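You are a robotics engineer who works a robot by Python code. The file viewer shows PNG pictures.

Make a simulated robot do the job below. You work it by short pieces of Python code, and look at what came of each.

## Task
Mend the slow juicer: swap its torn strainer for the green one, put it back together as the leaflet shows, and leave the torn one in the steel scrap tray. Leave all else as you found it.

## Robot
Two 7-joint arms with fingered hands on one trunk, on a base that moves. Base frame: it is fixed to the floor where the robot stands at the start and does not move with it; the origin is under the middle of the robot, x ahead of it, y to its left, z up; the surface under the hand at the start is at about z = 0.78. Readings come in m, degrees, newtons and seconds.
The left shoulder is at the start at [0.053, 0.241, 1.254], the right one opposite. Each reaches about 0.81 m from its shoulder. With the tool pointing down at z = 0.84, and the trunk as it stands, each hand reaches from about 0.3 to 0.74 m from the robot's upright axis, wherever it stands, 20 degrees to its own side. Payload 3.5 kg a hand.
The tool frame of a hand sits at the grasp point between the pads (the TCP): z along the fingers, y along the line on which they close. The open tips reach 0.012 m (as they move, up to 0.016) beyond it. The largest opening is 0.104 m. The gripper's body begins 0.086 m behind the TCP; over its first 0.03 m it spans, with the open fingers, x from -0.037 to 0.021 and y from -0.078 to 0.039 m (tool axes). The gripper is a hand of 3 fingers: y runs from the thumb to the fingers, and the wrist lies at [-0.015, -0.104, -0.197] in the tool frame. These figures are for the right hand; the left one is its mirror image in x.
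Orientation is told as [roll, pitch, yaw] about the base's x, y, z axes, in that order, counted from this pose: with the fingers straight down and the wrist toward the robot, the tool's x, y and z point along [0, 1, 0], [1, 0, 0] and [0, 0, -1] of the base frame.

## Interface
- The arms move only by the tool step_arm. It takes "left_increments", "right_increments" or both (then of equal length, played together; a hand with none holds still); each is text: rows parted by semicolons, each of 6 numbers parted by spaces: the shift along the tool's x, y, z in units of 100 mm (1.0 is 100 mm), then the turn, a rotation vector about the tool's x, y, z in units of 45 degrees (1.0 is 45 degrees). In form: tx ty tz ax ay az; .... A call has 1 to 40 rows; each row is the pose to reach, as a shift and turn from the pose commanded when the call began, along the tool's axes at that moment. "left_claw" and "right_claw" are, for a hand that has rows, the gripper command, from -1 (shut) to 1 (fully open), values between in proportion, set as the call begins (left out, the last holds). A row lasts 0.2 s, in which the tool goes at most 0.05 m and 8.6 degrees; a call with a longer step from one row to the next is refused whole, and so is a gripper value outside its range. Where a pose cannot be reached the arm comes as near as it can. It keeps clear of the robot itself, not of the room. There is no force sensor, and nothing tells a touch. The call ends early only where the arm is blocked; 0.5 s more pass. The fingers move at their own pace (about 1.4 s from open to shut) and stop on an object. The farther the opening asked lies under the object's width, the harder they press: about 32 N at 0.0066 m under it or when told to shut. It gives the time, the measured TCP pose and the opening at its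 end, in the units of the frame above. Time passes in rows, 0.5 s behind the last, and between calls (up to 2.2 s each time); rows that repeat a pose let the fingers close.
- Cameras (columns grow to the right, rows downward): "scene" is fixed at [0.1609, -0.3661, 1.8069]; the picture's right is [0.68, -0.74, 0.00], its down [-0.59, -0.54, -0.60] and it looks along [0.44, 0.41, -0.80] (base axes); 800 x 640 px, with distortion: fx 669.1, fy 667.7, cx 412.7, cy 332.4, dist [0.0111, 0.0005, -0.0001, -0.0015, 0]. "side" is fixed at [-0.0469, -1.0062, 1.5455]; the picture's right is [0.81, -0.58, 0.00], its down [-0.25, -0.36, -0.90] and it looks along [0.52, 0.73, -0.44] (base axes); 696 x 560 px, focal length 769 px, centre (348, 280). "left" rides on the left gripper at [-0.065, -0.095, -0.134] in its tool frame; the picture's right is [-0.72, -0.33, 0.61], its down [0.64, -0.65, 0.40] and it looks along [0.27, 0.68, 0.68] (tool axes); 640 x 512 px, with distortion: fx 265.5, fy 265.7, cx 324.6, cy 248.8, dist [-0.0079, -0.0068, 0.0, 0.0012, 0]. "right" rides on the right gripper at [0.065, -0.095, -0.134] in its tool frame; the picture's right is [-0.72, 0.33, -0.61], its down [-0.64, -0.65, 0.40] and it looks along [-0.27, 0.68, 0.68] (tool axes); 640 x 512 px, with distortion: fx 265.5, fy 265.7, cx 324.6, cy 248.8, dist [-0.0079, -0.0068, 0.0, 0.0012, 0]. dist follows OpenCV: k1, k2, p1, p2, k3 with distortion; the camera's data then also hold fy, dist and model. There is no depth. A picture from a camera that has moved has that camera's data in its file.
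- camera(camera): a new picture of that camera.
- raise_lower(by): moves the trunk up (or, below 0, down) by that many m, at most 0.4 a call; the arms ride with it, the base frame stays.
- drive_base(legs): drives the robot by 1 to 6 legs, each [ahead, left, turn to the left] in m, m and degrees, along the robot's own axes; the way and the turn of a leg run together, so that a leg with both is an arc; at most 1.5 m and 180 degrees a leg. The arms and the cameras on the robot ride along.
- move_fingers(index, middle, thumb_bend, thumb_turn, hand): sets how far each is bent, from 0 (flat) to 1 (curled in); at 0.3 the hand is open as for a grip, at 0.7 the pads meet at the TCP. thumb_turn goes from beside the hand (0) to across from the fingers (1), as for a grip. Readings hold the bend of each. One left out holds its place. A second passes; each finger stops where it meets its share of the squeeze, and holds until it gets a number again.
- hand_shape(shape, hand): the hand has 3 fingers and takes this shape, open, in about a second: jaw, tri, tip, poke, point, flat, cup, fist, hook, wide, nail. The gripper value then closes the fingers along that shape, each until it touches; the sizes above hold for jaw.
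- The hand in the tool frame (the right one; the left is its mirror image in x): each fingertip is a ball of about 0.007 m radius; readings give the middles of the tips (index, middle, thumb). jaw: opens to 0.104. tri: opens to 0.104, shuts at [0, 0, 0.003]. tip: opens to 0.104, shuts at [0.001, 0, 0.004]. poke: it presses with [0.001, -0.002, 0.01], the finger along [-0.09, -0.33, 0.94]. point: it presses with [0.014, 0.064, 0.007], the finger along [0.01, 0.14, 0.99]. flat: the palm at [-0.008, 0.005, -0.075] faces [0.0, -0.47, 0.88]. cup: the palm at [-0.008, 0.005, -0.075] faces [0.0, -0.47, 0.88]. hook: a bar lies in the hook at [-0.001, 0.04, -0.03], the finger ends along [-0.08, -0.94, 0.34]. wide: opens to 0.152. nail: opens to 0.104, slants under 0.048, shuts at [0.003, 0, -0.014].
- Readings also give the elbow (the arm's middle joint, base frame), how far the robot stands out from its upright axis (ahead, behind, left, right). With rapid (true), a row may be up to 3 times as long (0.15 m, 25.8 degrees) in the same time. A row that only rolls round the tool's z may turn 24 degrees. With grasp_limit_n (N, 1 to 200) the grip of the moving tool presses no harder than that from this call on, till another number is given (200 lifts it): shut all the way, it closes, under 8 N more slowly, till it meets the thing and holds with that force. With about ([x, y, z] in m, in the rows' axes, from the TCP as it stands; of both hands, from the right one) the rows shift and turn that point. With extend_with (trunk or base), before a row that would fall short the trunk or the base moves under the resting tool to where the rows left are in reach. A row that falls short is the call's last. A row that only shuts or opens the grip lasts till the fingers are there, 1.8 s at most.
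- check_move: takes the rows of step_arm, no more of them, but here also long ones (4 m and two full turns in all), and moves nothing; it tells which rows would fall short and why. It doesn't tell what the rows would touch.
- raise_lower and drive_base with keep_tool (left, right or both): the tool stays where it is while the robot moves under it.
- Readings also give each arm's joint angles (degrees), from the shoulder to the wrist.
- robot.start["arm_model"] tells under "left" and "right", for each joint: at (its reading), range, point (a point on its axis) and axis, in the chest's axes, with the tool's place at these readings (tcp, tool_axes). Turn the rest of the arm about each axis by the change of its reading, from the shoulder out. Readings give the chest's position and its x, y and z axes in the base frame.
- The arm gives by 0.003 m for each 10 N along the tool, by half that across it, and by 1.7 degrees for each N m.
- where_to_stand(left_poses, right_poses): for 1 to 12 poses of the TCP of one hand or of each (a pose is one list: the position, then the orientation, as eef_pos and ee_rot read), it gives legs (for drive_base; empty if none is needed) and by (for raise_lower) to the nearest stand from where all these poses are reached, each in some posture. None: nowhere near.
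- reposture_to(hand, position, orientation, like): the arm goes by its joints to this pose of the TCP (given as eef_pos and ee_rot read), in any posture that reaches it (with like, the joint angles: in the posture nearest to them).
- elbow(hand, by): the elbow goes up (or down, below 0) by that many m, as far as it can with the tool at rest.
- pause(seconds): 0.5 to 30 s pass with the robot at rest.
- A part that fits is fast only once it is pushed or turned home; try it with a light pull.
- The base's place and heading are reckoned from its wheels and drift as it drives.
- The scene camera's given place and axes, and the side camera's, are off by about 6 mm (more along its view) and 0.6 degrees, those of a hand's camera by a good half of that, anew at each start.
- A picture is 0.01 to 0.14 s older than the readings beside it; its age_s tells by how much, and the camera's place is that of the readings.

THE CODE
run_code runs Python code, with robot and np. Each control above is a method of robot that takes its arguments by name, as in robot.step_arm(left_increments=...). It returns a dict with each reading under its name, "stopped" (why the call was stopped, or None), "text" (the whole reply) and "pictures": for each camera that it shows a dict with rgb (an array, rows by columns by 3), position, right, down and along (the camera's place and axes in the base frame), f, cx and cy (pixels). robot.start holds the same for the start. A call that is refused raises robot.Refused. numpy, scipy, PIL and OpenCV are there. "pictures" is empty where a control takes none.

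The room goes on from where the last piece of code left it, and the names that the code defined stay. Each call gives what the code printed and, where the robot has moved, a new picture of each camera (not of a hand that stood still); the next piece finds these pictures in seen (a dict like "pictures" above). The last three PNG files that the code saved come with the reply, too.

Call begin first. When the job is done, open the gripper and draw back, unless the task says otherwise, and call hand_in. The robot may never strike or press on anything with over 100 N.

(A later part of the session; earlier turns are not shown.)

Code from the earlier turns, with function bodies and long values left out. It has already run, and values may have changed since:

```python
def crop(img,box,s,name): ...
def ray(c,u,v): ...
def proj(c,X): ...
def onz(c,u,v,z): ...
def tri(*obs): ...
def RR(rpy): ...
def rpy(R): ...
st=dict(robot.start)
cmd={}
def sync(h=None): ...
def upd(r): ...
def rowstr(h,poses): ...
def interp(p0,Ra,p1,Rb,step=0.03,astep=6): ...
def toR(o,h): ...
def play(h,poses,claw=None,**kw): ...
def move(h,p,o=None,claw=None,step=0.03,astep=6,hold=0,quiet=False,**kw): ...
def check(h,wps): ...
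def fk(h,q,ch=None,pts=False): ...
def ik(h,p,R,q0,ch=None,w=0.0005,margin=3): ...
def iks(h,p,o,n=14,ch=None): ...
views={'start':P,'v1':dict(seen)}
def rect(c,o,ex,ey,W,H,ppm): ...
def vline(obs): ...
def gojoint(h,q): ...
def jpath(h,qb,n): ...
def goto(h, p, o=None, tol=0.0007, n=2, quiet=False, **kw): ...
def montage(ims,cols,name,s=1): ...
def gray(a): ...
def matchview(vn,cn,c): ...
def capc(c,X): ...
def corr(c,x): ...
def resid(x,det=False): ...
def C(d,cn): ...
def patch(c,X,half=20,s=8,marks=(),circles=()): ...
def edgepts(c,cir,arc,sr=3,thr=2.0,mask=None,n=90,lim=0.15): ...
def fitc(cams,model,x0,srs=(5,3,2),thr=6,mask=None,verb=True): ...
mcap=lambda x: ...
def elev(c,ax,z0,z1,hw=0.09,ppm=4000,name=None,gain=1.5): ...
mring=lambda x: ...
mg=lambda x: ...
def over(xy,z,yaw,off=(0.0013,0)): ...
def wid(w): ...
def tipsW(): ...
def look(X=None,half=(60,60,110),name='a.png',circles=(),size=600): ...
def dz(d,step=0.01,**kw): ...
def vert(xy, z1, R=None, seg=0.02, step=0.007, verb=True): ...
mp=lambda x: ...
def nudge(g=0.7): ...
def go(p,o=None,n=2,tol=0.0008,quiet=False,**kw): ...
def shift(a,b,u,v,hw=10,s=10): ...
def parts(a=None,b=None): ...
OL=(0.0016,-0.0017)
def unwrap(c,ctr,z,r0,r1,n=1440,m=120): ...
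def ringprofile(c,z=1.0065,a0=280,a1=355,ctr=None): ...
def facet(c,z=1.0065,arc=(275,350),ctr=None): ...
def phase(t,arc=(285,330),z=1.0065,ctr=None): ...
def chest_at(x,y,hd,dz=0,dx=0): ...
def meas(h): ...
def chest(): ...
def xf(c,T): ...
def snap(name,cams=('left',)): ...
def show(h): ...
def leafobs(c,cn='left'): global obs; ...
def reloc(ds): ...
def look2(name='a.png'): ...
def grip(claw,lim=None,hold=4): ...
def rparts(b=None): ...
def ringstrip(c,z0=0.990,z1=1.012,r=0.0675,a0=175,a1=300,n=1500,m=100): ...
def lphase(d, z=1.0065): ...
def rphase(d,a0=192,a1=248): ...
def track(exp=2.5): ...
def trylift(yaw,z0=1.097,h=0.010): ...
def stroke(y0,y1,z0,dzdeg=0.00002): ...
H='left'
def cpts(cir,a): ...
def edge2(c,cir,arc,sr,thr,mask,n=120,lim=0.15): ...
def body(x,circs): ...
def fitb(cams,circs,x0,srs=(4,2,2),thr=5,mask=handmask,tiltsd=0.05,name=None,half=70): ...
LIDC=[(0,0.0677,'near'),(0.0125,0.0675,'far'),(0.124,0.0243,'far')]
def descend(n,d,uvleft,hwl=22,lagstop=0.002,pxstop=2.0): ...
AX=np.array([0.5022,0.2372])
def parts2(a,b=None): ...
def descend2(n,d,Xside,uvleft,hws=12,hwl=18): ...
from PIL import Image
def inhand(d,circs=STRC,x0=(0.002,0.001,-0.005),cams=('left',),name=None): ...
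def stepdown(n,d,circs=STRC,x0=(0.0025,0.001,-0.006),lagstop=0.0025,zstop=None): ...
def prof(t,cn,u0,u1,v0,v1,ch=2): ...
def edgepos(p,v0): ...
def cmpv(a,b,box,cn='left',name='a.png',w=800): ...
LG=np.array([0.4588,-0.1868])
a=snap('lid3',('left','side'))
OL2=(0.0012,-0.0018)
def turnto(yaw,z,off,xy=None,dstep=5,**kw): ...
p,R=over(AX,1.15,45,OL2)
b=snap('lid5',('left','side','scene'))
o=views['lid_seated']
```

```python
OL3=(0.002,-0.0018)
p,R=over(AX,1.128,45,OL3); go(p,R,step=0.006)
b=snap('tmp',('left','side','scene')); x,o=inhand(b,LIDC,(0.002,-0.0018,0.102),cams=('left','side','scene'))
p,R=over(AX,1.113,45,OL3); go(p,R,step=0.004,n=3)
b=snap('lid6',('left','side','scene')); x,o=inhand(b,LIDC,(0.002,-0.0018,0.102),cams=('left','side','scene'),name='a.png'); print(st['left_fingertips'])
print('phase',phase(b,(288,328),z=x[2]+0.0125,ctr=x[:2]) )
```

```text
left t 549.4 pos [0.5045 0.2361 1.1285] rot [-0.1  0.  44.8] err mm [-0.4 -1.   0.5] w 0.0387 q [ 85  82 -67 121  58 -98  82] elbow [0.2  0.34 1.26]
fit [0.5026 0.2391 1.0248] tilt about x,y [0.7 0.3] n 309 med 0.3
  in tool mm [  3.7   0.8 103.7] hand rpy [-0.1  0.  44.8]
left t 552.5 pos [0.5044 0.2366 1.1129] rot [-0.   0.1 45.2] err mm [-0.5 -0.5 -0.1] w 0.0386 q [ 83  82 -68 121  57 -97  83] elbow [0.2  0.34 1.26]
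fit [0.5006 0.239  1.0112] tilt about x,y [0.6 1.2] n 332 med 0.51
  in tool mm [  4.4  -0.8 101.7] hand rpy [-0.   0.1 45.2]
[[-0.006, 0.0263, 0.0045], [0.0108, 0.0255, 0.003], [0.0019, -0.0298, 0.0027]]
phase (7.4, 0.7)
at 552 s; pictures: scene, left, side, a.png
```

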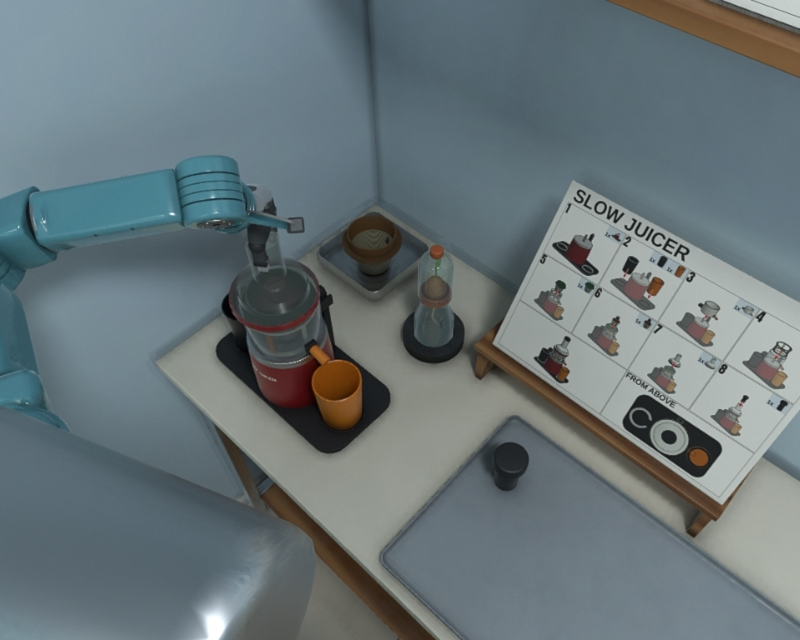

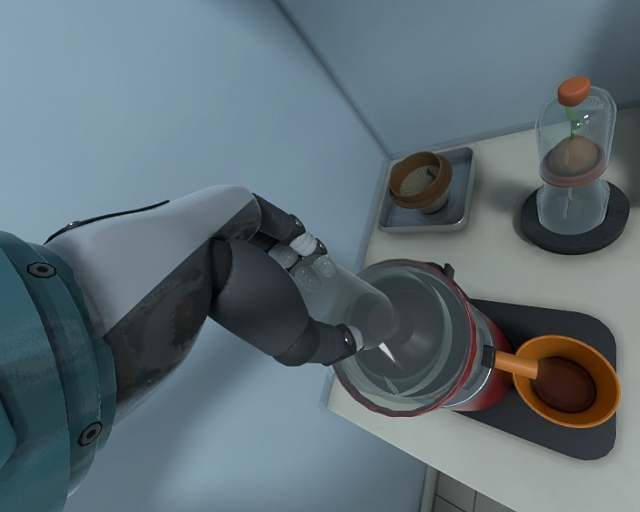

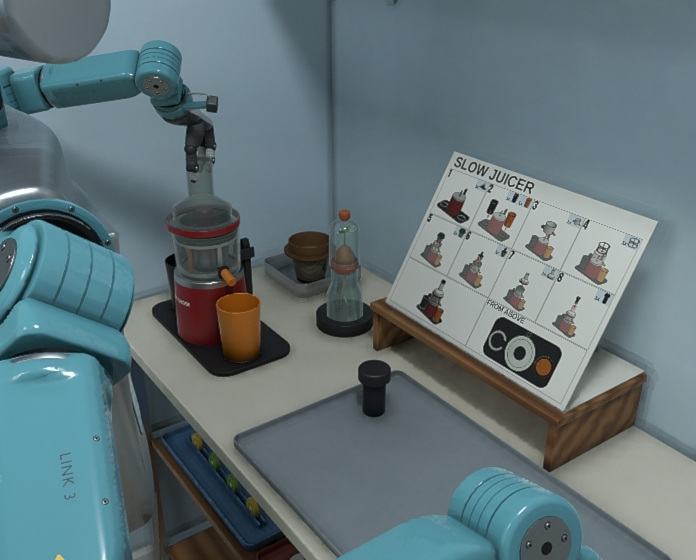

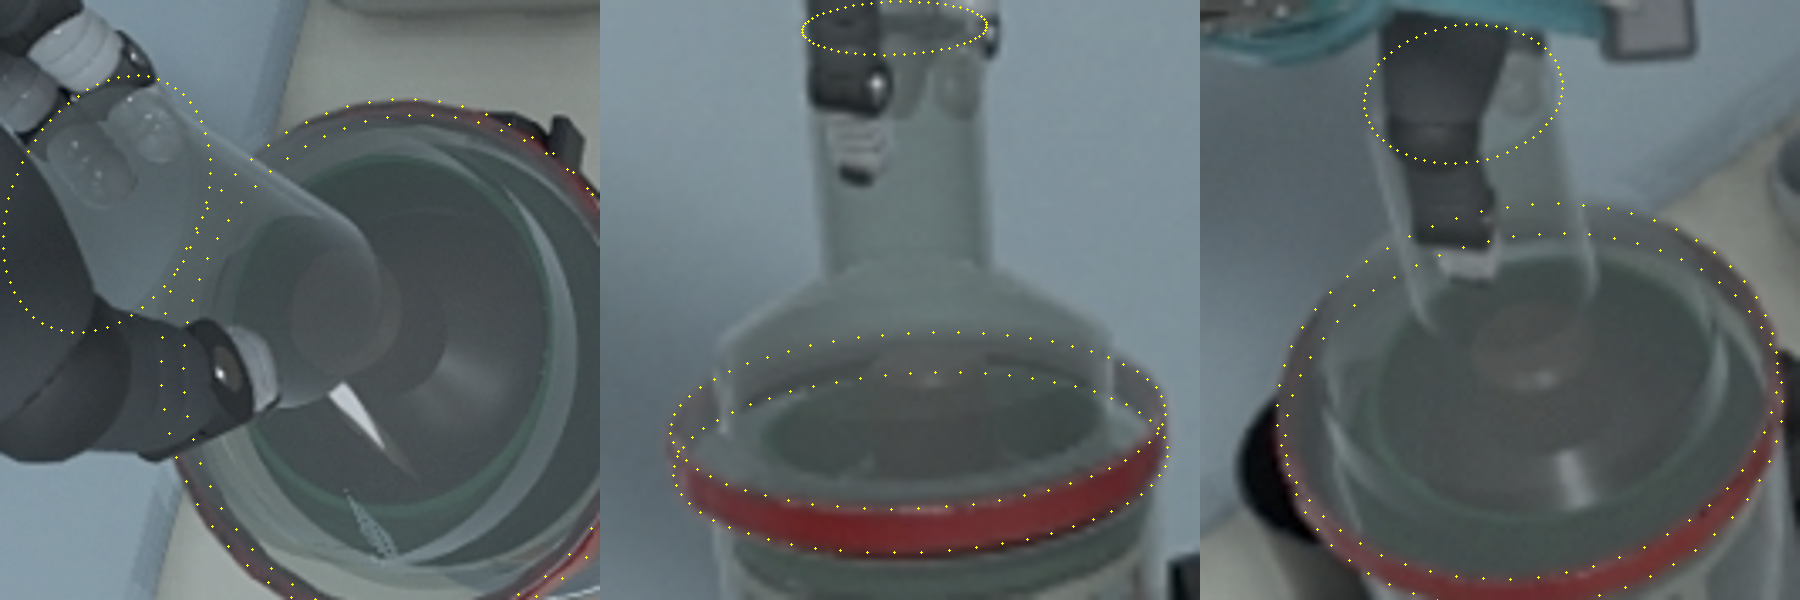

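```python
move(H,cmd[H][0]+[0.001,0,0],quiet=True)
c=stepdown(8,0.002,LIDC,(0.003,-0.001,0.102),lagstop=0.0022)
parts(None,c)
look((AX[0],AX[1],1.03),half=(55,70,130))
```

```text
cmd z 1.1110 [0.5055 0.2373 1.1112] lag -0.9 [ -6.   26.3  11.1  26.    1.9 -29.8]
fit [0.5036 0.2393 1.0084] tilt about x,y [-0.3  0.3] n 315 med 0.29
  in tool mm [  2.9   0.3 102.8] hand rpy [-0.   0.1 45.2]
cmd z 1.1090 [0.5059 0.2376 1.1115] lag 1.4 [ -6.   26.3  11.1  26.    0.1 -30.4]
fit [0.5034 0.2379 1.0073] tilt about x,y [0.  0.2] n 332 med 0.46
  in tool mm [  2.   -1.3 104.2] hand rpy [-0.   0.1 45.2]
cmd z 1.1070 [0.5055 0.2373 1.1057] lag -2.4 [ -6.   26.3  11.1  26.    0.1 -30.4]
fit [0.5031 0.2373 1.0053] tilt about x,y [0.1 0.3] n 324 med 0.34
  in tool mm [  1.7  -1.5 100.4] hand rpy [-0.   0.1 45.2]
cmd z 1.1050 [0.5061 0.2384 1.1048] lag -1.3 [ -6.   26.3  11.1  26.    0.1 -30.4]
fit [0.5032 0.2377 1.0034] tilt about x,y [-0.1  0.3] n 316 med 0.27
  in tool mm [  1.6  -2.4 101.5] hand rpy [-0.   0.1 45.2]
cmd z 1.1030 [0.5047 0.2364 1.1033] lag -0.8 [ -6.   26.3  11.1  26.    0.1 -30.4]
fit [0.5034 0.2375 1.0011] tilt about x,y [-0.2 -0.1] n 321 med 0.27
  in tool mm [  1.8  -0.1 102.2] hand rpy [ 0.   0.  45.2]
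cmd z 1.1010 [0.505  0.2371 1.1003] lag -1.8 [ -6.   26.3  11.1  26.    0.1 -30.4]
fit [0.5055 0.2404 0.9965] tilt about x,y [ 1.5 -0.8] n 326 med 0.51
  in tool mm [  2.    2.7 103.8] hand rpy [ 0.   0.  45.2]
cmd z 1.0990 [0.5049 0.2371 1.0984] lag -1.7 [ -6.   26.3  11.1  26.    0.1 -30.4]
fit [0.503  0.2373 0.9976] tilt about x,y [ 0.1 -0.1] n 318 med 0.29
  in tool mm [  1.6  -1.2 100.8] hand rpy [ 0.   0.  45.2]
cmd z 1.0970 [0.505  0.2371 1.0981] lag 0.0 [ -6.   26.3  11.1  26.    0.1 -30.4]
fit [0.503  0.2373 0.9977] tilt about x,y [-0.1 -0.1] n 308 med 0.28
  in tool mm [  1.8  -1.3 100.4] hand rpy [-0.1  0.  45.2]
      spout 0.3,-0.1 ringL 0.4,-2.2 bracket 0.3,-0.1 base 0.0,0.0 knob 0.2,-0.1
at 557 s; pictures: scene, left, side, a.png
```

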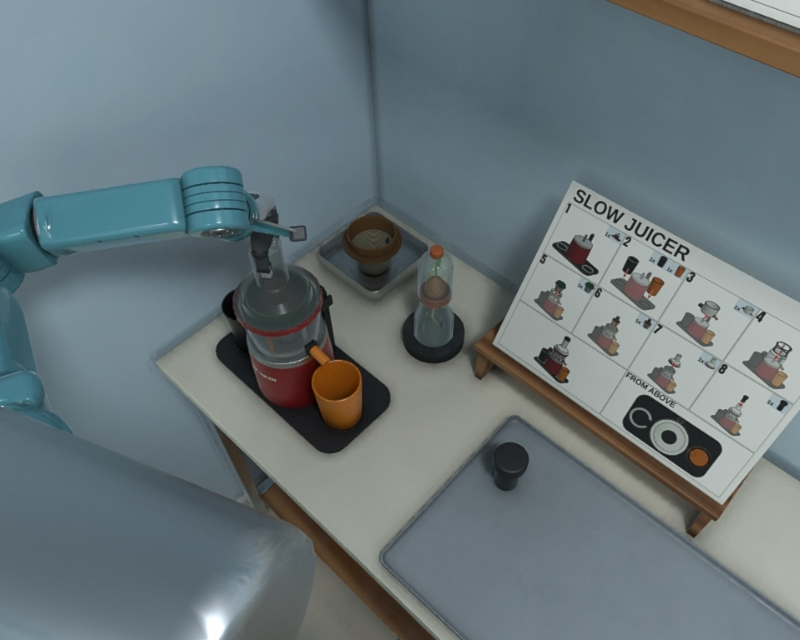

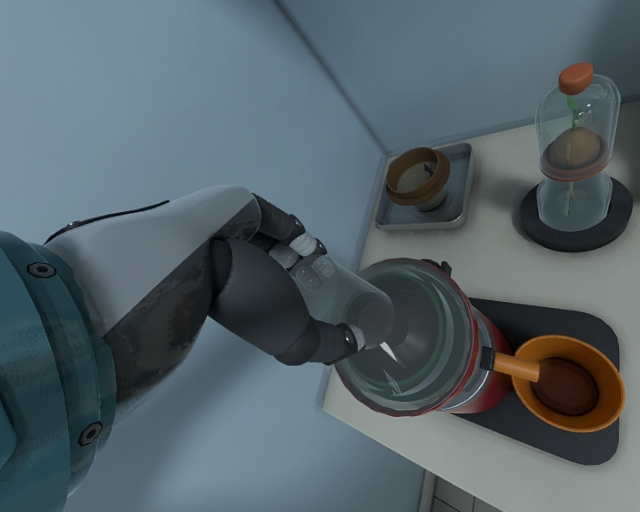

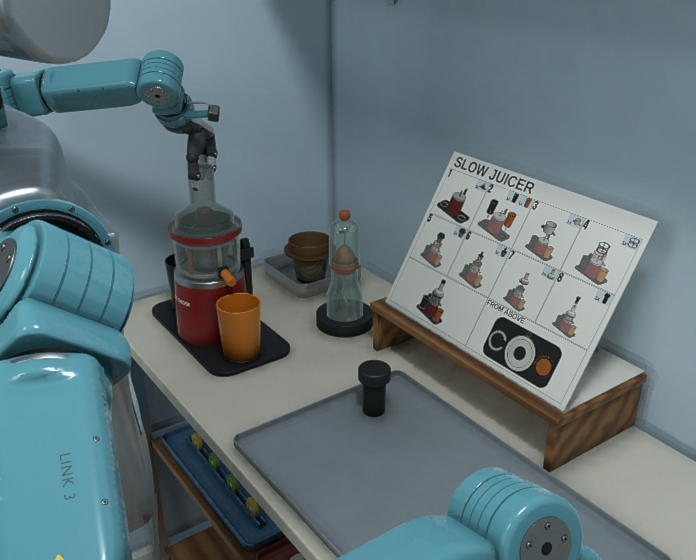

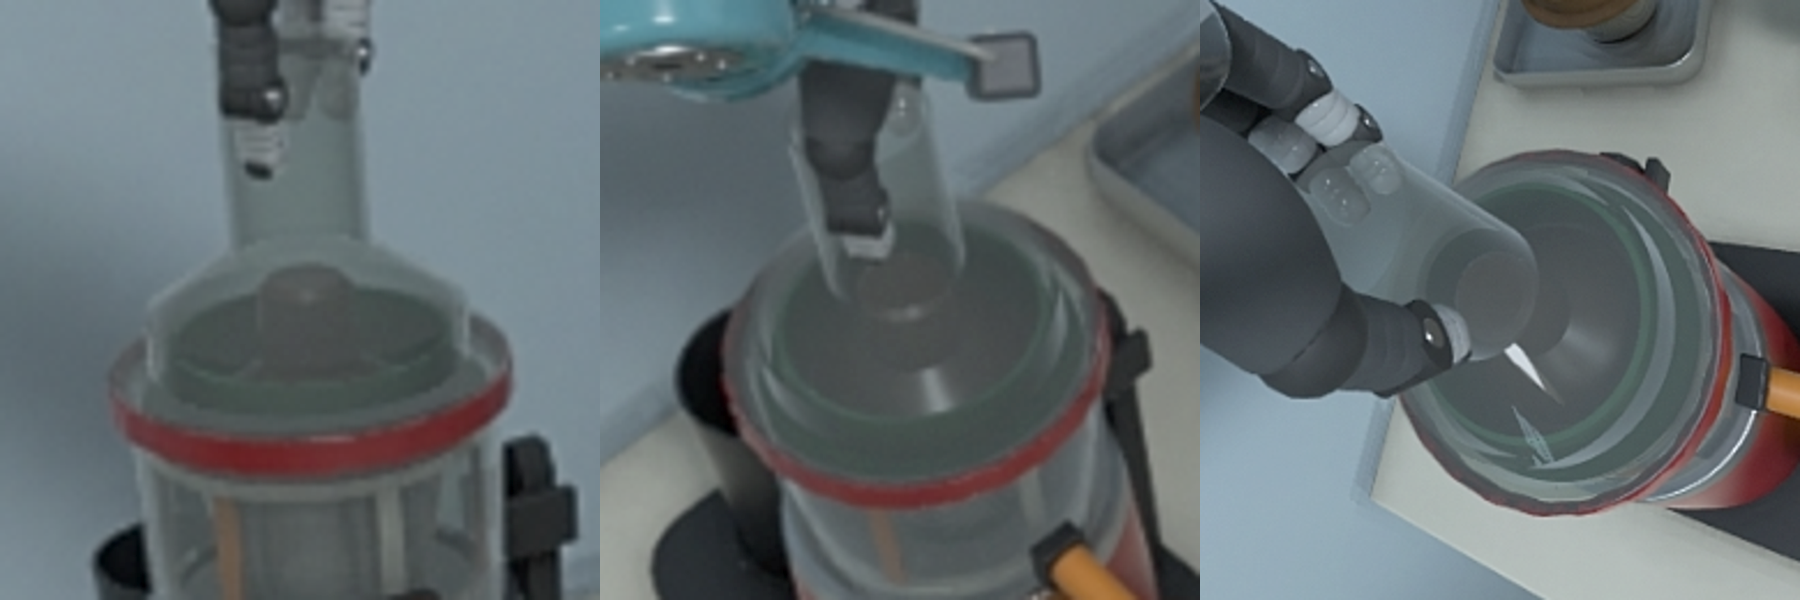

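```python
AX2=np.array([0.5028,0.2371]); OL4=(0.0017,-0.0016)
def ringz(b):
    a=views['lid_seated']['side']['rgb']; B=b['side']['rgb']
    return [np.round(shift(a,B,u,v,hw,8),2) for u,v,hw in((172,236,6),(205,243,6),(238,231,6))]
LOG=[]
def screw(yaws,zs,tag=''):
    for yw,z in zip(yaws,zs):
        r=turnto(yw,z,OL4,xy=AX2,dstep=4)
        b=snap('tmp',('left','side')); p,R=meas(H); t=np.array(st['left_fingertips'])*1000
        try: ph=phase(b,(288,328),z=1.0065+max(0,-ringz(b)[1][1]*0.0019))
        except Exception as e: ph=None
        sp=shift(views['lid_seated']['side']['rgb'],b['side']['rgb'],228,277,7,8); bs=shift(views['lid_seated']['side']['rgb'],b['side']['rgb'],183,303,7,8)
        print('yaw %.0f meas %.1f z cmd %.4f meas %.4f'%(yw,rpy(R)[2],z,p[2]),'tips x',np.round(t[:,0],1),'ring',ringz(b),'spout',np.round(sp,1),'base',np.round(bs,1),'ph',ph)
        LOG.append((tag,yw,rpy(R)[2],ph,ringz(b)))
        if r['stopped']: break
    return b
b=screw([45,35,25,15,5,-5,-15,-25],[1.0965,1.0963,1.0961,1.0959,1.0957,1.0955,1.0953,1.0951],'s1')
show(H)
look((AX[0],AX[1],1.03),half=(55,70,130))
```

```text
yaw 45 meas 45.3 z cmd 1.0965 meas 1.0981 tips x [-6.  11.1  0.1] ring [array([ 0.43, -2.25]), array([-3.56, -1.88]), array([ 0.09, -1.95])] spout [ 0.3 -0.1] base [0. 0.] ph (8.4, 0.86)
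yaw 35 meas 35.0 z cmd 1.0963 meas 1.0980 tips x [-6.  11.1  0.1] ring [array([ 0.43, -2.13]), array([-0.33, -1.73]), array([ 0.19, -1.83])] spout [ 0.3 -0.1] base [0. 0.] ph (7.3, 0.11)
yaw 25 meas 25.3 z cmd 1.0961 meas 1.0978 tips x [-6.  11.1  0.1] ring [array([ 0.09, -2.02]), array([-1.5 , -1.65]), array([ 0.19, -1.7 ])] spout [ 0.3 -0. ] base [0. 0.] ph (12.0, 0.22)
yaw 15 meas 15.1 z cmd 1.0959 meas 1.0984 tips x [-7.1 11.1  1. ] ring [array([ 0.05, -1.92]), array([-6.56, -1.1 ]), array([ 0.24, -1.66])] spout [ 0.3 -0.1] base [0. 0.] ph (0.5, 0.21)
yaw 5 meas 5.1 z cmd 1.0957 meas 1.0982 tips x [-7.1 11.1  1.7] ring [array([-0.22, -1.65]), array([-5.45, -1.09]), array([ 0.18, -1.62])] spout [0.2 0. ] base [0. 0.] ph (6.0, 0.24)
yaw -5 meas -5.1 z cmd 1.0955 meas 1.0980 tips x [-7.1 11.1  0.5] ring [array([-0.37, -1.6 ]), array([-5.86, -1.  ]), array([-0.14, -1.47])] spout [0.2 0. ] base [0. 0.] ph (10.9, 0.23)
yaw -15 meas -14.9 z cmd 1.0953 meas 1.0977 tips x [-7.1 11.1  0.5] ring [array([-0.23, -1.51]), array([-4.84, -1.  ]), array([-0.07, -1.41])] spout [0.1 0. ] base [0. 0.] ph (3.6, 0.43)
yaw -25 meas -24.8 z cmd 1.0951 meas 1.0976 tips x [-7.1 11.1  0.5] ring [array([ 0.29, -1.29]), array([-3.71, -0.96]), array([ 0.01, -1.23])] spout [0.2 0. ] base [0. 0.] ph (10.2, 0.23)
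left t 563.9 pos [0.5029 0.2361 1.0976] rot [  0.    0.2 -24.8] err mm [-0.6  1.2  2.5] w 0.0384 q [ 77  94 -68 108  97 -57  -8] elbow [0.14 0.35 1.28]
at 564 s; pictures: scene, left, side, a.png
```

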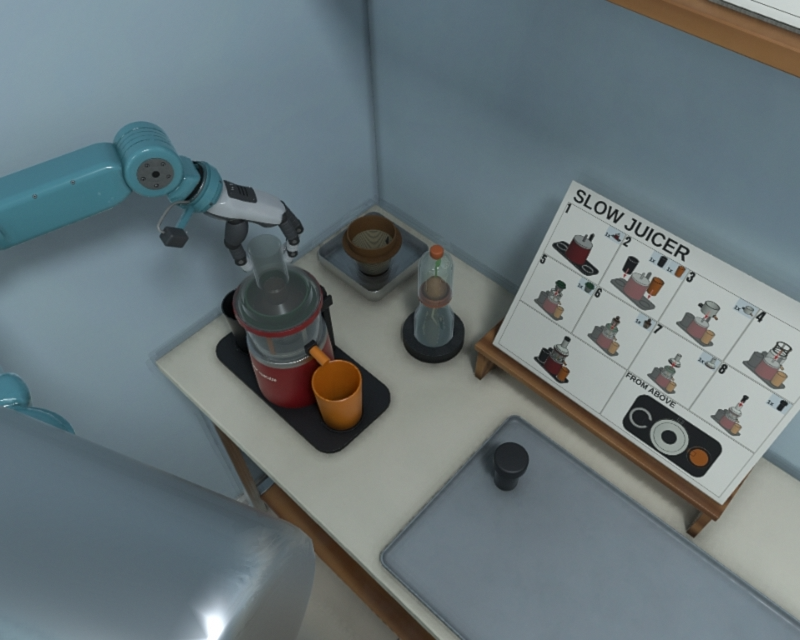

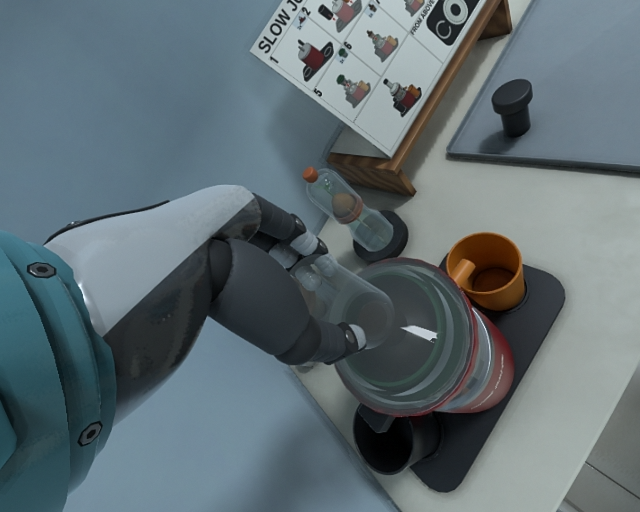

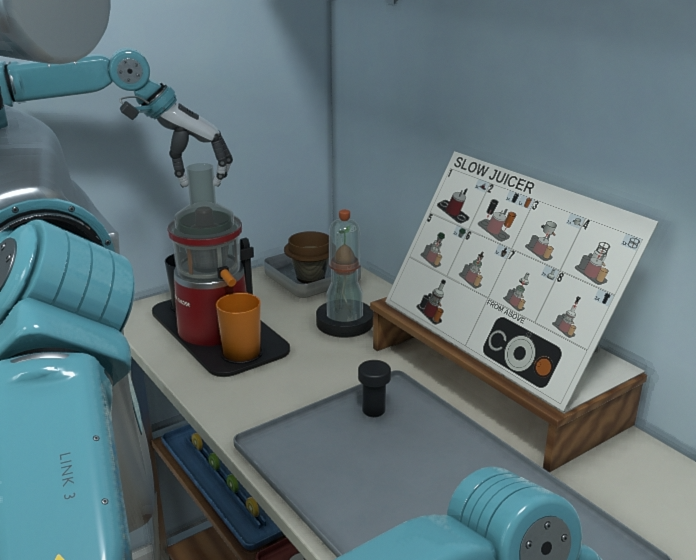

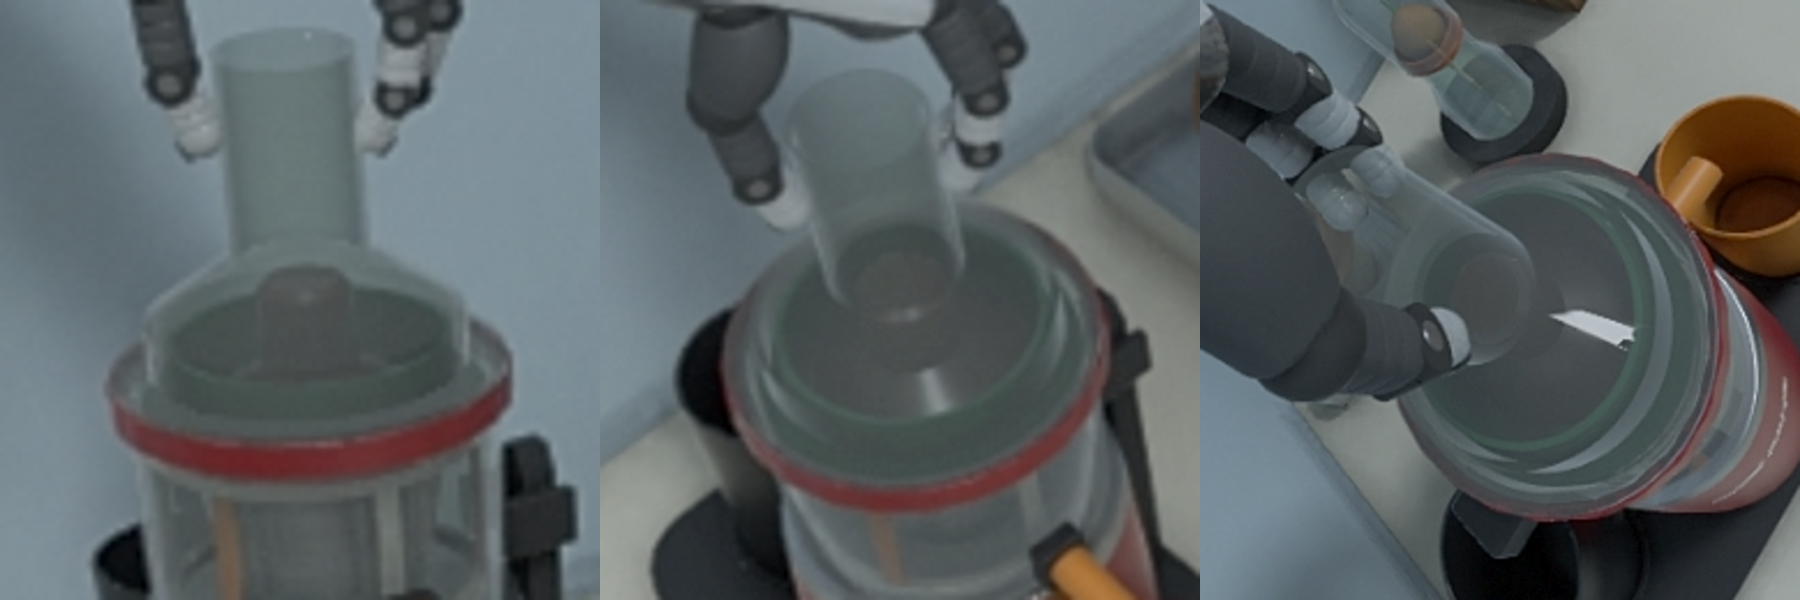

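```python
def regrip(yaw,z,lim=18):
    y0=rpy(cmd[H][1])[2]
    move(H,[cmd[H][0][0],cmd[H][0][1],meas(H)[0][2]-0.0003],quiet=True)
    grip(wid(0.068),None,2)
    turnto(yaw,z,OL4,xy=AX2,dstep=7)
    p,R=over(AX2,z,yaw,OL4); go(p,R,n=2)
    grip(wid(0.03),lim,5)
regrip(45,1.0975)
b=screw([45,35,25,15,5,-5,-15,-25],[1.0967,1.0963,1.0961,1.0959,1.0957,1.0955,1.0953,1.0951],'s2')
show(H)
look((AX[0],AX[1],1.03),half=(55,70,130))
```

```text
left w 0.0692 [[-0.0061, 0.0407, 0.0039], [0.0118, 0.0407, 0.0041], [0.0003, -0.0432, 0.0031]] [0.5042 0.2336 1.0966] [ -0.    0.1 -24.9]
left t 570.1 pos [0.5044 0.2361 1.098 ] rot [ 0.   0.4 45.3] err mm [-0.7 -1.   0.5] w 0.0693 q [ 76  82 -65 121  54 -95  84] elbow [0.2  0.34 1.26]
left w 0.0403 [[-0.0063, 0.0262, 0.0041], [0.0118, 0.0269, 0.0037], [0.0002, -0.0294, 0.0027]] [0.5048 0.2363 1.0978] [ 0.   0.4 45.3]
yaw 45 meas 45.3 z cmd 1.0967 meas 1.0978 tips x [-6.3 11.8  0.2] ring [array([ 0.56, -0.76]), array([-1.18, -0.93]), array([-0.05, -1.23])] spout [0.2 0. ] base [0. 0.] ph (0.0, 0.22)
yaw 35 meas 35.1 z cmd 1.0963 meas 1.0975 tips x [-6.3 12.  -1.1] ring [array([ 0.12, -1.09]), array([-0.7 , -0.82]), array([-0.06, -1.25])] spout [0.  0.1] base [0. 0.] ph (13.3, 0.24)
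yaw 25 meas 25.5 z cmd 1.0961 meas 1.0963 tips x [-6.3 11.1  0. ] ring [array([ 0.09, -1.  ]), array([-0.03, -0.83]), array([-0.12, -1.33])] spout [-0.1  0.1] base [0. 0.] ph (4.9, 0.25)
yaw 15 meas 15.3 z cmd 1.0959 meas 1.0961 tips x [-6.3 11.1  0. ] ring [array([ 0.  , -0.98]), array([-0.45, -0.91]), array([-0.15, -1.17])] spout [-0.4  0.1] base [0. 0.] ph (9.0, 0.3)
yaw 5 meas 5.0 z cmd 1.0957 meas 1.0960 tips x [-6.3 11.1  0. ] ring [array([-0.16, -0.85]), array([-0.94, -0.8 ]), array([-0.1 , -1.09])] spout [-0.4  0.1] base [0. 0.] ph (14.6, 0.24)
yaw -5 meas -4.8 z cmd 1.0955 meas 1.0956 tips x [-6.3 11.1  0.9] ring [array([ 0.07, -0.99]), array([-0.69, -0.82]), array([ 0.06, -1.03])] spout [-0.3  0. ] base [0. 0.] ph (5.5, 0.19)
yaw -15 meas -15.0 z cmd 1.0953 meas 1.0961 tips x [-6.3 11.1  0.9] ring [array([-0.03, -0.96]), array([ 2.03, -0.88]), array([ 0.09, -0.95])] spout [-0.4  0. ] base [0. 0.] ph (3.0, 1.22)
yaw -25 meas -25.0 z cmd 1.0951 meas 1.0961 tips x [-6.3 11.1  0.9] ring [array([ 0. , -0.9]), array([ 0.15, -0.73]), array([ 0.17, -0.73])] spout [-0.3  0. ] base [0. 0.] ph (12.1, 0.27)
left t 579.2 pos [0.503  0.2341 1.0961] rot [  0.    0.3 -25. ] err mm [-0.5 -0.8  1. ] w 0.0392 q [ 72  94 -64 107  97 -56  -8] elbow [0.14 0.35 1.28]
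at 579 s; pictures: scene, side, a.png
```

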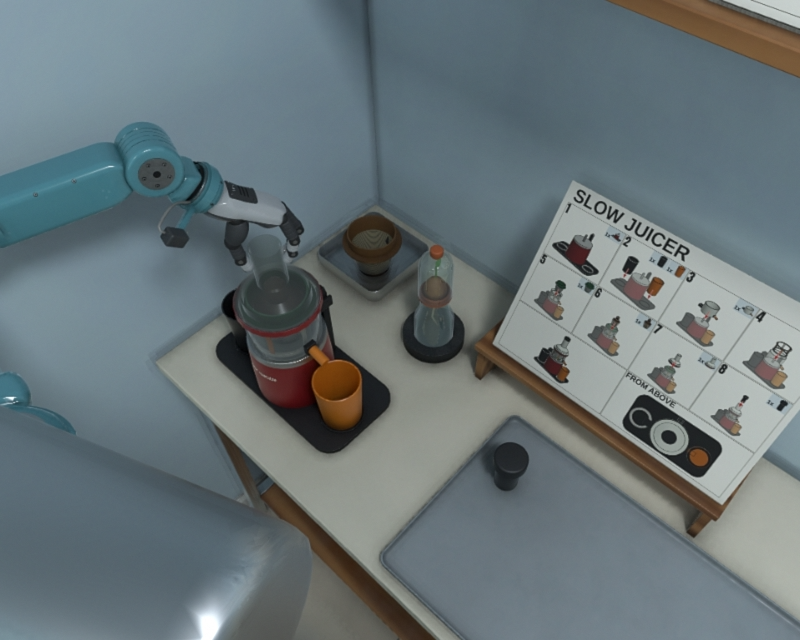

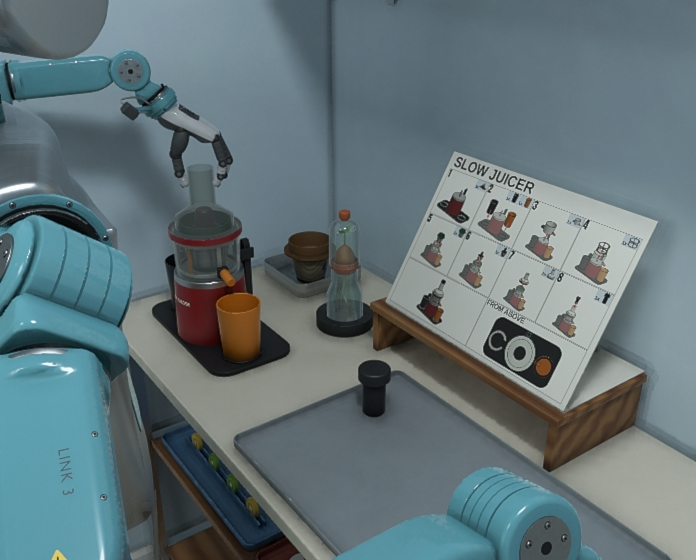

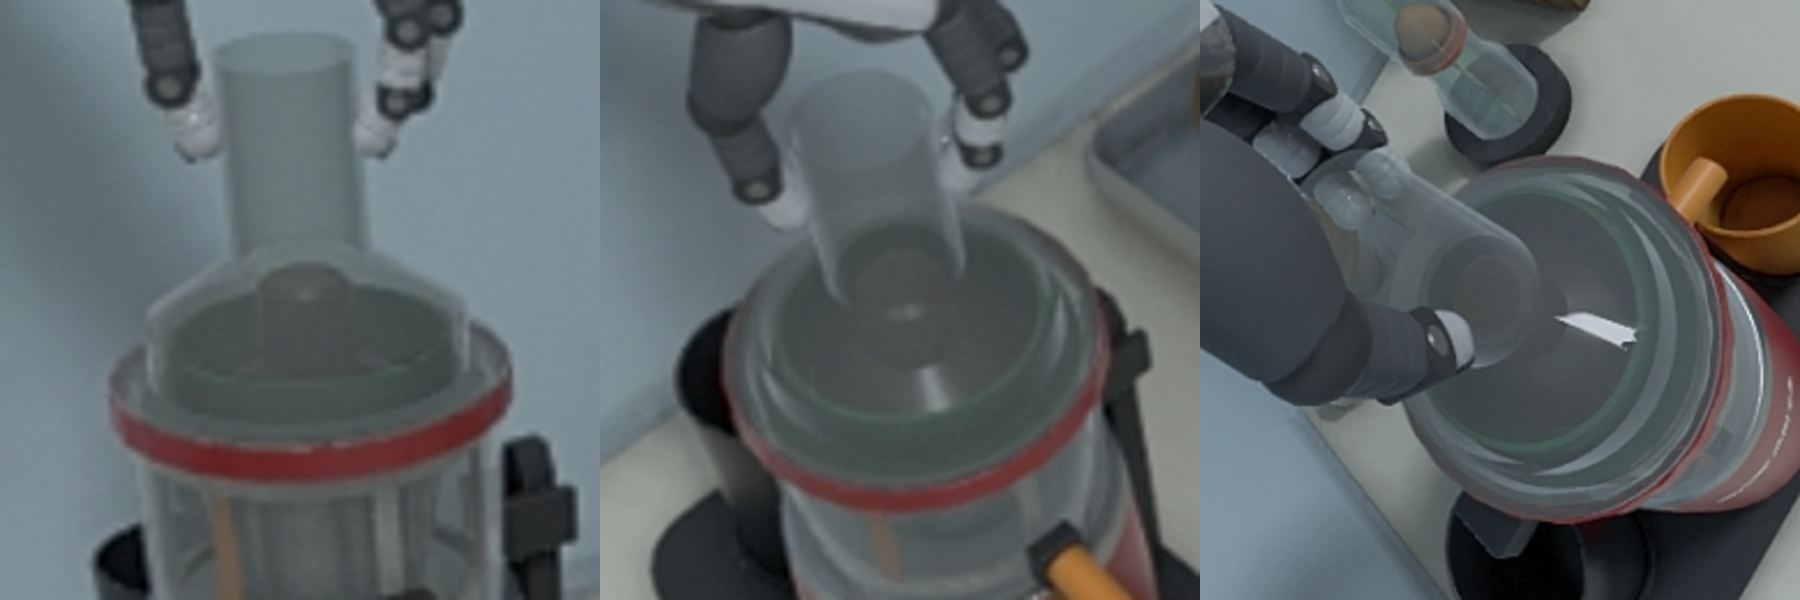

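```python
show('right'); print({k:v for k,v in st.items() if 'chest' in k or 'base' in k})
regrip(45,1.0965,20)
b=screw([45,35,25,15,5,-5,-15,-25],[1.0957,1.0953,1.0951,1.0949,1.0947,1.0945,1.0943,1.0941],'s3')
show(H)
look((AX[0],AX[1],1.03),half=(55,70,130))
```

```text
right t 579.2 pos [ 0.3579 -0.7961  0.9711] rot [ -0.3   0.  -35.1] err mm [-0.1 -0.1  0.9] w 0.0405 q [ 148  120 -140  109 -132   65 -148] elbow [-0.01 -0.7   1.15]
{'chest position': [0.0724, -0.1884, 1.2734], 'chest axes': [[0.9942, -0.0719, -0.0802], [0.0721, 0.9974, -0.0002], [0.08, -0.0056, 0.9968]]}
left w 0.0688 [[-0.0063, 0.041, 0.0039], [0.0109, 0.0412, 0.0043], [-0.0003, -0.0416, 0.0031]] [0.5036 0.2345 1.0978] [ -0.    0.3 -24.8]
left t 585.2 pos [0.5055 0.2368 1.0949] rot [-0.2  0.1 45.2] err mm [ 0.4 -0.3 -1.6] w 0.0688 q [ 70  82 -59 121  54 -95  84] elbow [0.2  0.34 1.25]
left w 0.0383 [[-0.0064, 0.0249, 0.0042], [0.0108, 0.0274, 0.0043], [-0.0003, -0.0292, 0.0031]] [0.5062 0.2373 1.096 ] [ 0.1  0.  45.1]
yaw 45 meas 45.1 z cmd 1.0957 meas 1.0956 tips x [-6.8 11.2 -1.3] ring [array([-0.14, -0.75]), array([-5.95, -0.33]), array([ 0.12, -0.8 ])] spout [-0.3  0.1] base [0. 0.] ph (10.8, 0.29)
yaw 35 meas 35.1 z cmd 1.0953 meas 1.0953 tips x [-5.4 11.2 -1.3] ring [array([ 0.42, -0.42]), array([-5.18, -0.29]), array([-0.11, -1.02])] spout [-0.9  0. ] base [0. 0.] ph (5.7, 0.2)
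yaw 25 meas 25.0 z cmd 1.0951 meas 1.0950 tips x [-5.4 11.2 -1.3] ring [array([ 0.28, -0.33]), array([-3.33, -0.23]), array([-0.09, -0.92])] spout [-0.9 -0. ] base [0. 0.] ph (9.3, 0.23)
yaw 15 meas 15.2 z cmd 1.0949 meas 1.0950 tips x [-5.4 12.7 -1.8] ring [array([ 0.15, -0.23]), array([-3.28, -0.28]), array([-0.  , -0.89])] spout [-0.9 -0. ] base [0. 0.] ph (3.6, 0.21)
yaw 5 meas 5.6 z cmd 1.0947 meas 1.0948 tips x [-5.4 12.3 -1.8] ring [array([ 0.1 , -0.24]), array([-2.5 , -0.22]), array([-0.  , -0.74])] spout [-0.9 -0. ] base [0. 0.] ph (9.3, 0.21)
yaw -5 meas -4.5 z cmd 1.0945 meas 1.0947 tips x [-5.4 11.1 -1.8] ring [array([ 0.26, -0.41]), array([-2.48, -0.21]), array([ 0.13, -0.54])] spout [-0.8 -0.2] base [0. 0.] ph (1.8, 0.17)
yaw -15 meas -14.3 z cmd 1.0943 meas 1.0934 tips x [-6.1 10.  -1.8] ring [array([ 0.21, -0.34]), array([-3.01, -0.19]), array([ 0.14, -0.61])] spout [-0.8 -0.2] base [0. 0.] ph (14.6, 1.22)
yaw -25 meas -24.3 z cmd 1.0941 meas 1.0954 tips x [-6.2 10.  -1.3] ring [array([ 0.25, -1.39]), array([ 1.1 , -1.87]), array([ 0.13, -1.65])] spout [-0.6 -1.3] base [0. 0.] ph (8.9, 0.44)
left t 595.2 pos [0.5027 0.2329 1.0954] rot [ -0.2  -0.4 -24.3] err mm [-0.8 -2.   1.3] w 0.0372 q [ 66  94 -60 108  97 -54  -7] elbow [0.14 0.35 1.28]
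at 595 s; pictures: scene, side, a.png
```

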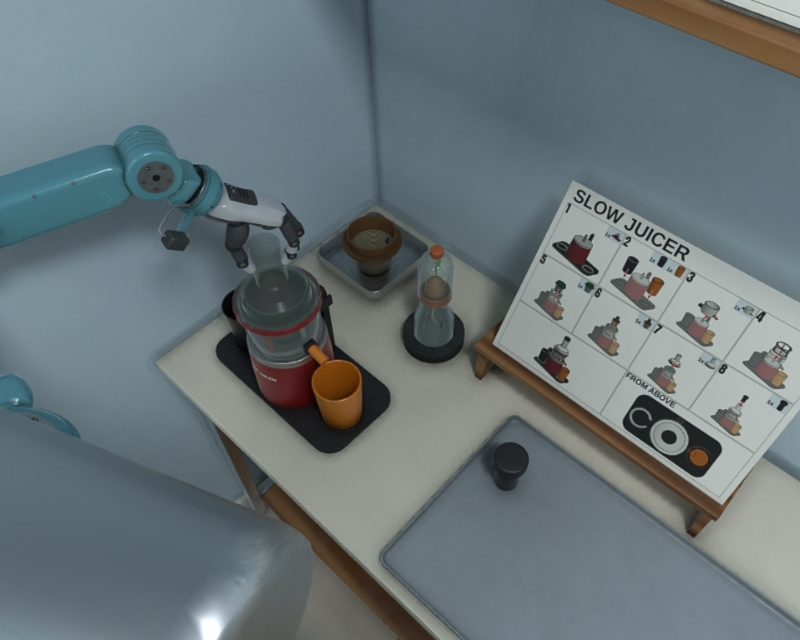

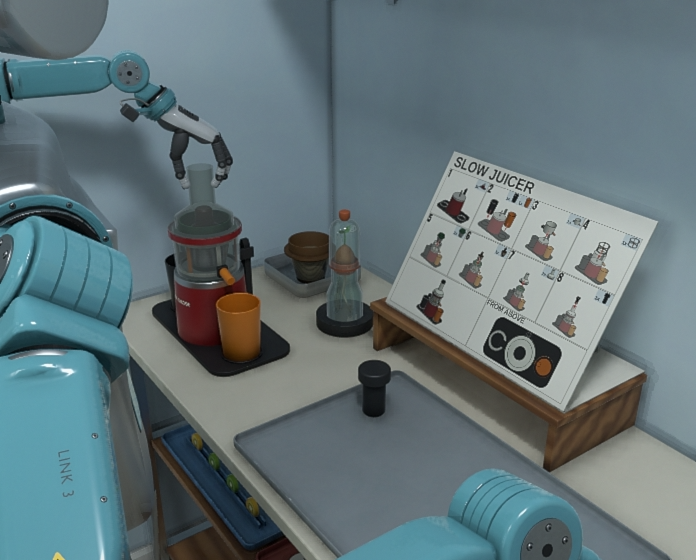

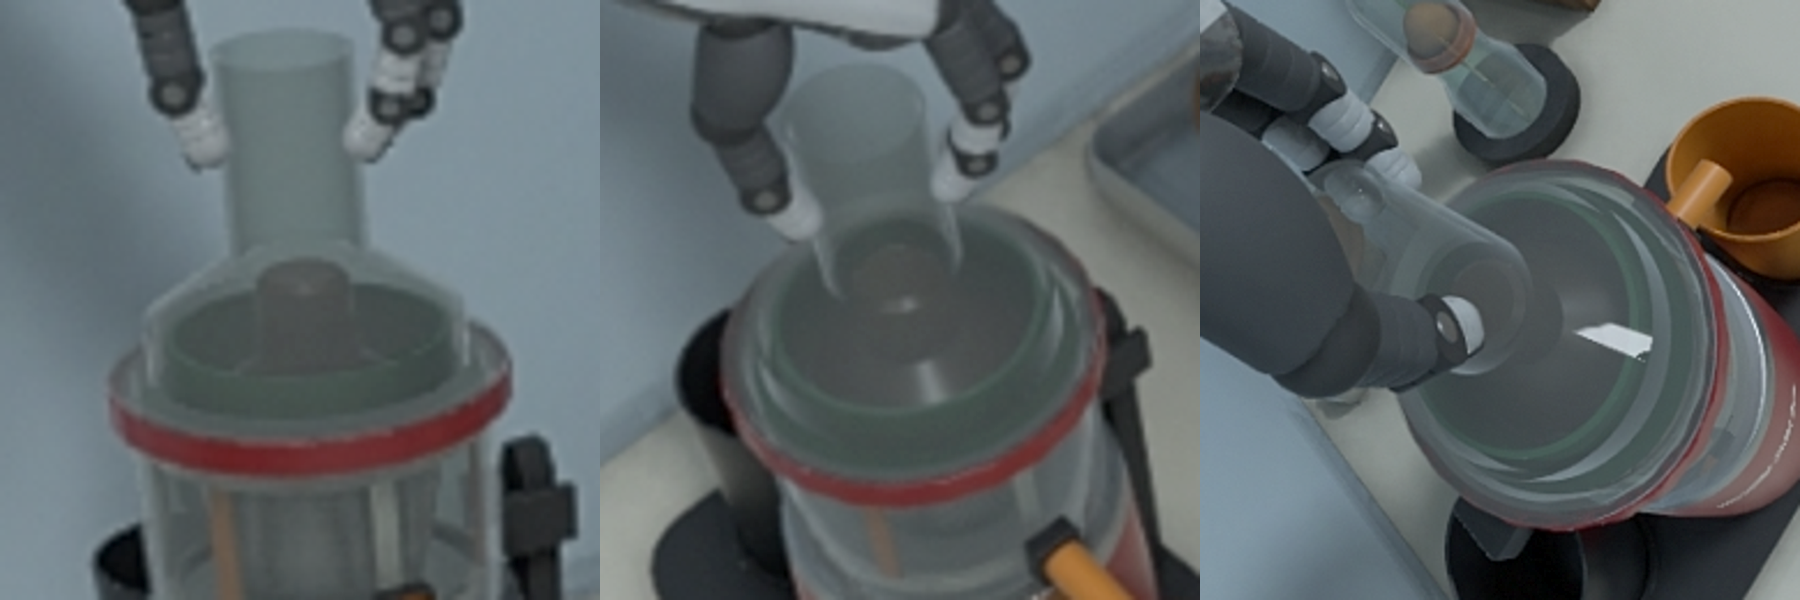

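```python
print(st['left_fingertips'])
move(H,cmd[H][0]-[0,0,0.002],quiet=True); b=parts(); print(meas(H)[0],st['left_fingertips'])
move(H,[cmd[H][0][0],cmd[H][0][1],cmd[H][0][2]+0.001],quiet=True,claw=wid(0.068),hold=4); b=parts(); print(meas(H)[0],st['left_fingertips'], ringz(b))
p,R=over(AX2,1.0965,0,OL4); go(p,R)
d=snap('lid7',('left','side','scene')); parts(None,d); print(ringz(d))
x=fitb([C(d,c) for c in('left','side','scene')],LIDC,[AX[0],AX[1],0.9945])
print('phase now',phase(d,(288,328)),'orig',phase(views['lid_seated'],(288,328)),phase(views['lid_seated2'],(288,328)))
print({k:v for k,v in st.items() if 'chest' in k or 'base' in k})
ims=[]
for cn,box in(('side',(150,150,270,310)),('scene',(215,225,355,385))):
    ims+= [np.array(Image.fromarray(views[nm][cn]['rgb']).crop(box).resize((int(600*(box[2]-box[0])/(box[3]-box[1])),600),Image.BICUBIC)) for nm in('lid_seated','lid7')]
Image.fromarray((255*(np.hstack(ims)/255.)**0.75).astype(np.uint8)).save('a.png')
```

```text
[[-0.0062, 0.0214, 0.0032], [0.01, 0.0261, 0.0044], [-0.0013, -0.0283, 0.0029]]
      spout -0.6,-1.4 ringL -0.4,-1.5 bracket 0.2,-0.6 base 0.0,0.0 knob -0.2,-1.1
[0.5026 0.2325 1.095 ] [[-0.0062, 0.0214, 0.0032], [0.01, 0.0261, 0.0044], [-0.0013, -0.0283, 0.0029]]
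      spout -0.5,-0.3 ringL -0.2,-0.5 bracket 0.2,-0.1 base 0.0,0.0 knob 0.1,-0.2
[0.5027 0.2352 1.0912] [[-0.0057, 0.0404, 0.0038], [0.0104, 0.0409, 0.0045], [0.0003, -0.0422, 0.0021]] [array([-0.22, -0.53]), array([-2.16, -0.22]), array([-0.08, -0.42])]
left t 599.2 pos [0.5048 0.2358 1.0963] rot [-0.2  0.   0.1] err mm [ 0.4  0.4 -0.2] w 0.0672 q [ 65  95 -58 117  75 -59  32] elbow [0.14 0.35 1.29]
      spout -0.5,-0.3 ringL -0.2,-0.6 bracket 0.2,-0.1 base 0.0,0.0 knob 0.1,-0.2
[array([-0.22, -0.6 ]), array([-2.12, -0.22]), array([-0.09, -0.43])]
fit [0.5028 0.2401 0.9938] tilt about x,y [0.9 0.2] n 329 med 0.25
phase now (0.8, 0.24) orig (0.9, 0.17) (0.4, 0.19)
{'chest position': [0.0732, -0.1887, 1.2719], 'chest axes': [[0.9942, -0.0719, -0.0803], [0.0721, 0.9974, 0.0001], [0.0801, -0.0059, 0.9968]]}
at 599 s; pictures: scene, left, side, a.png
```

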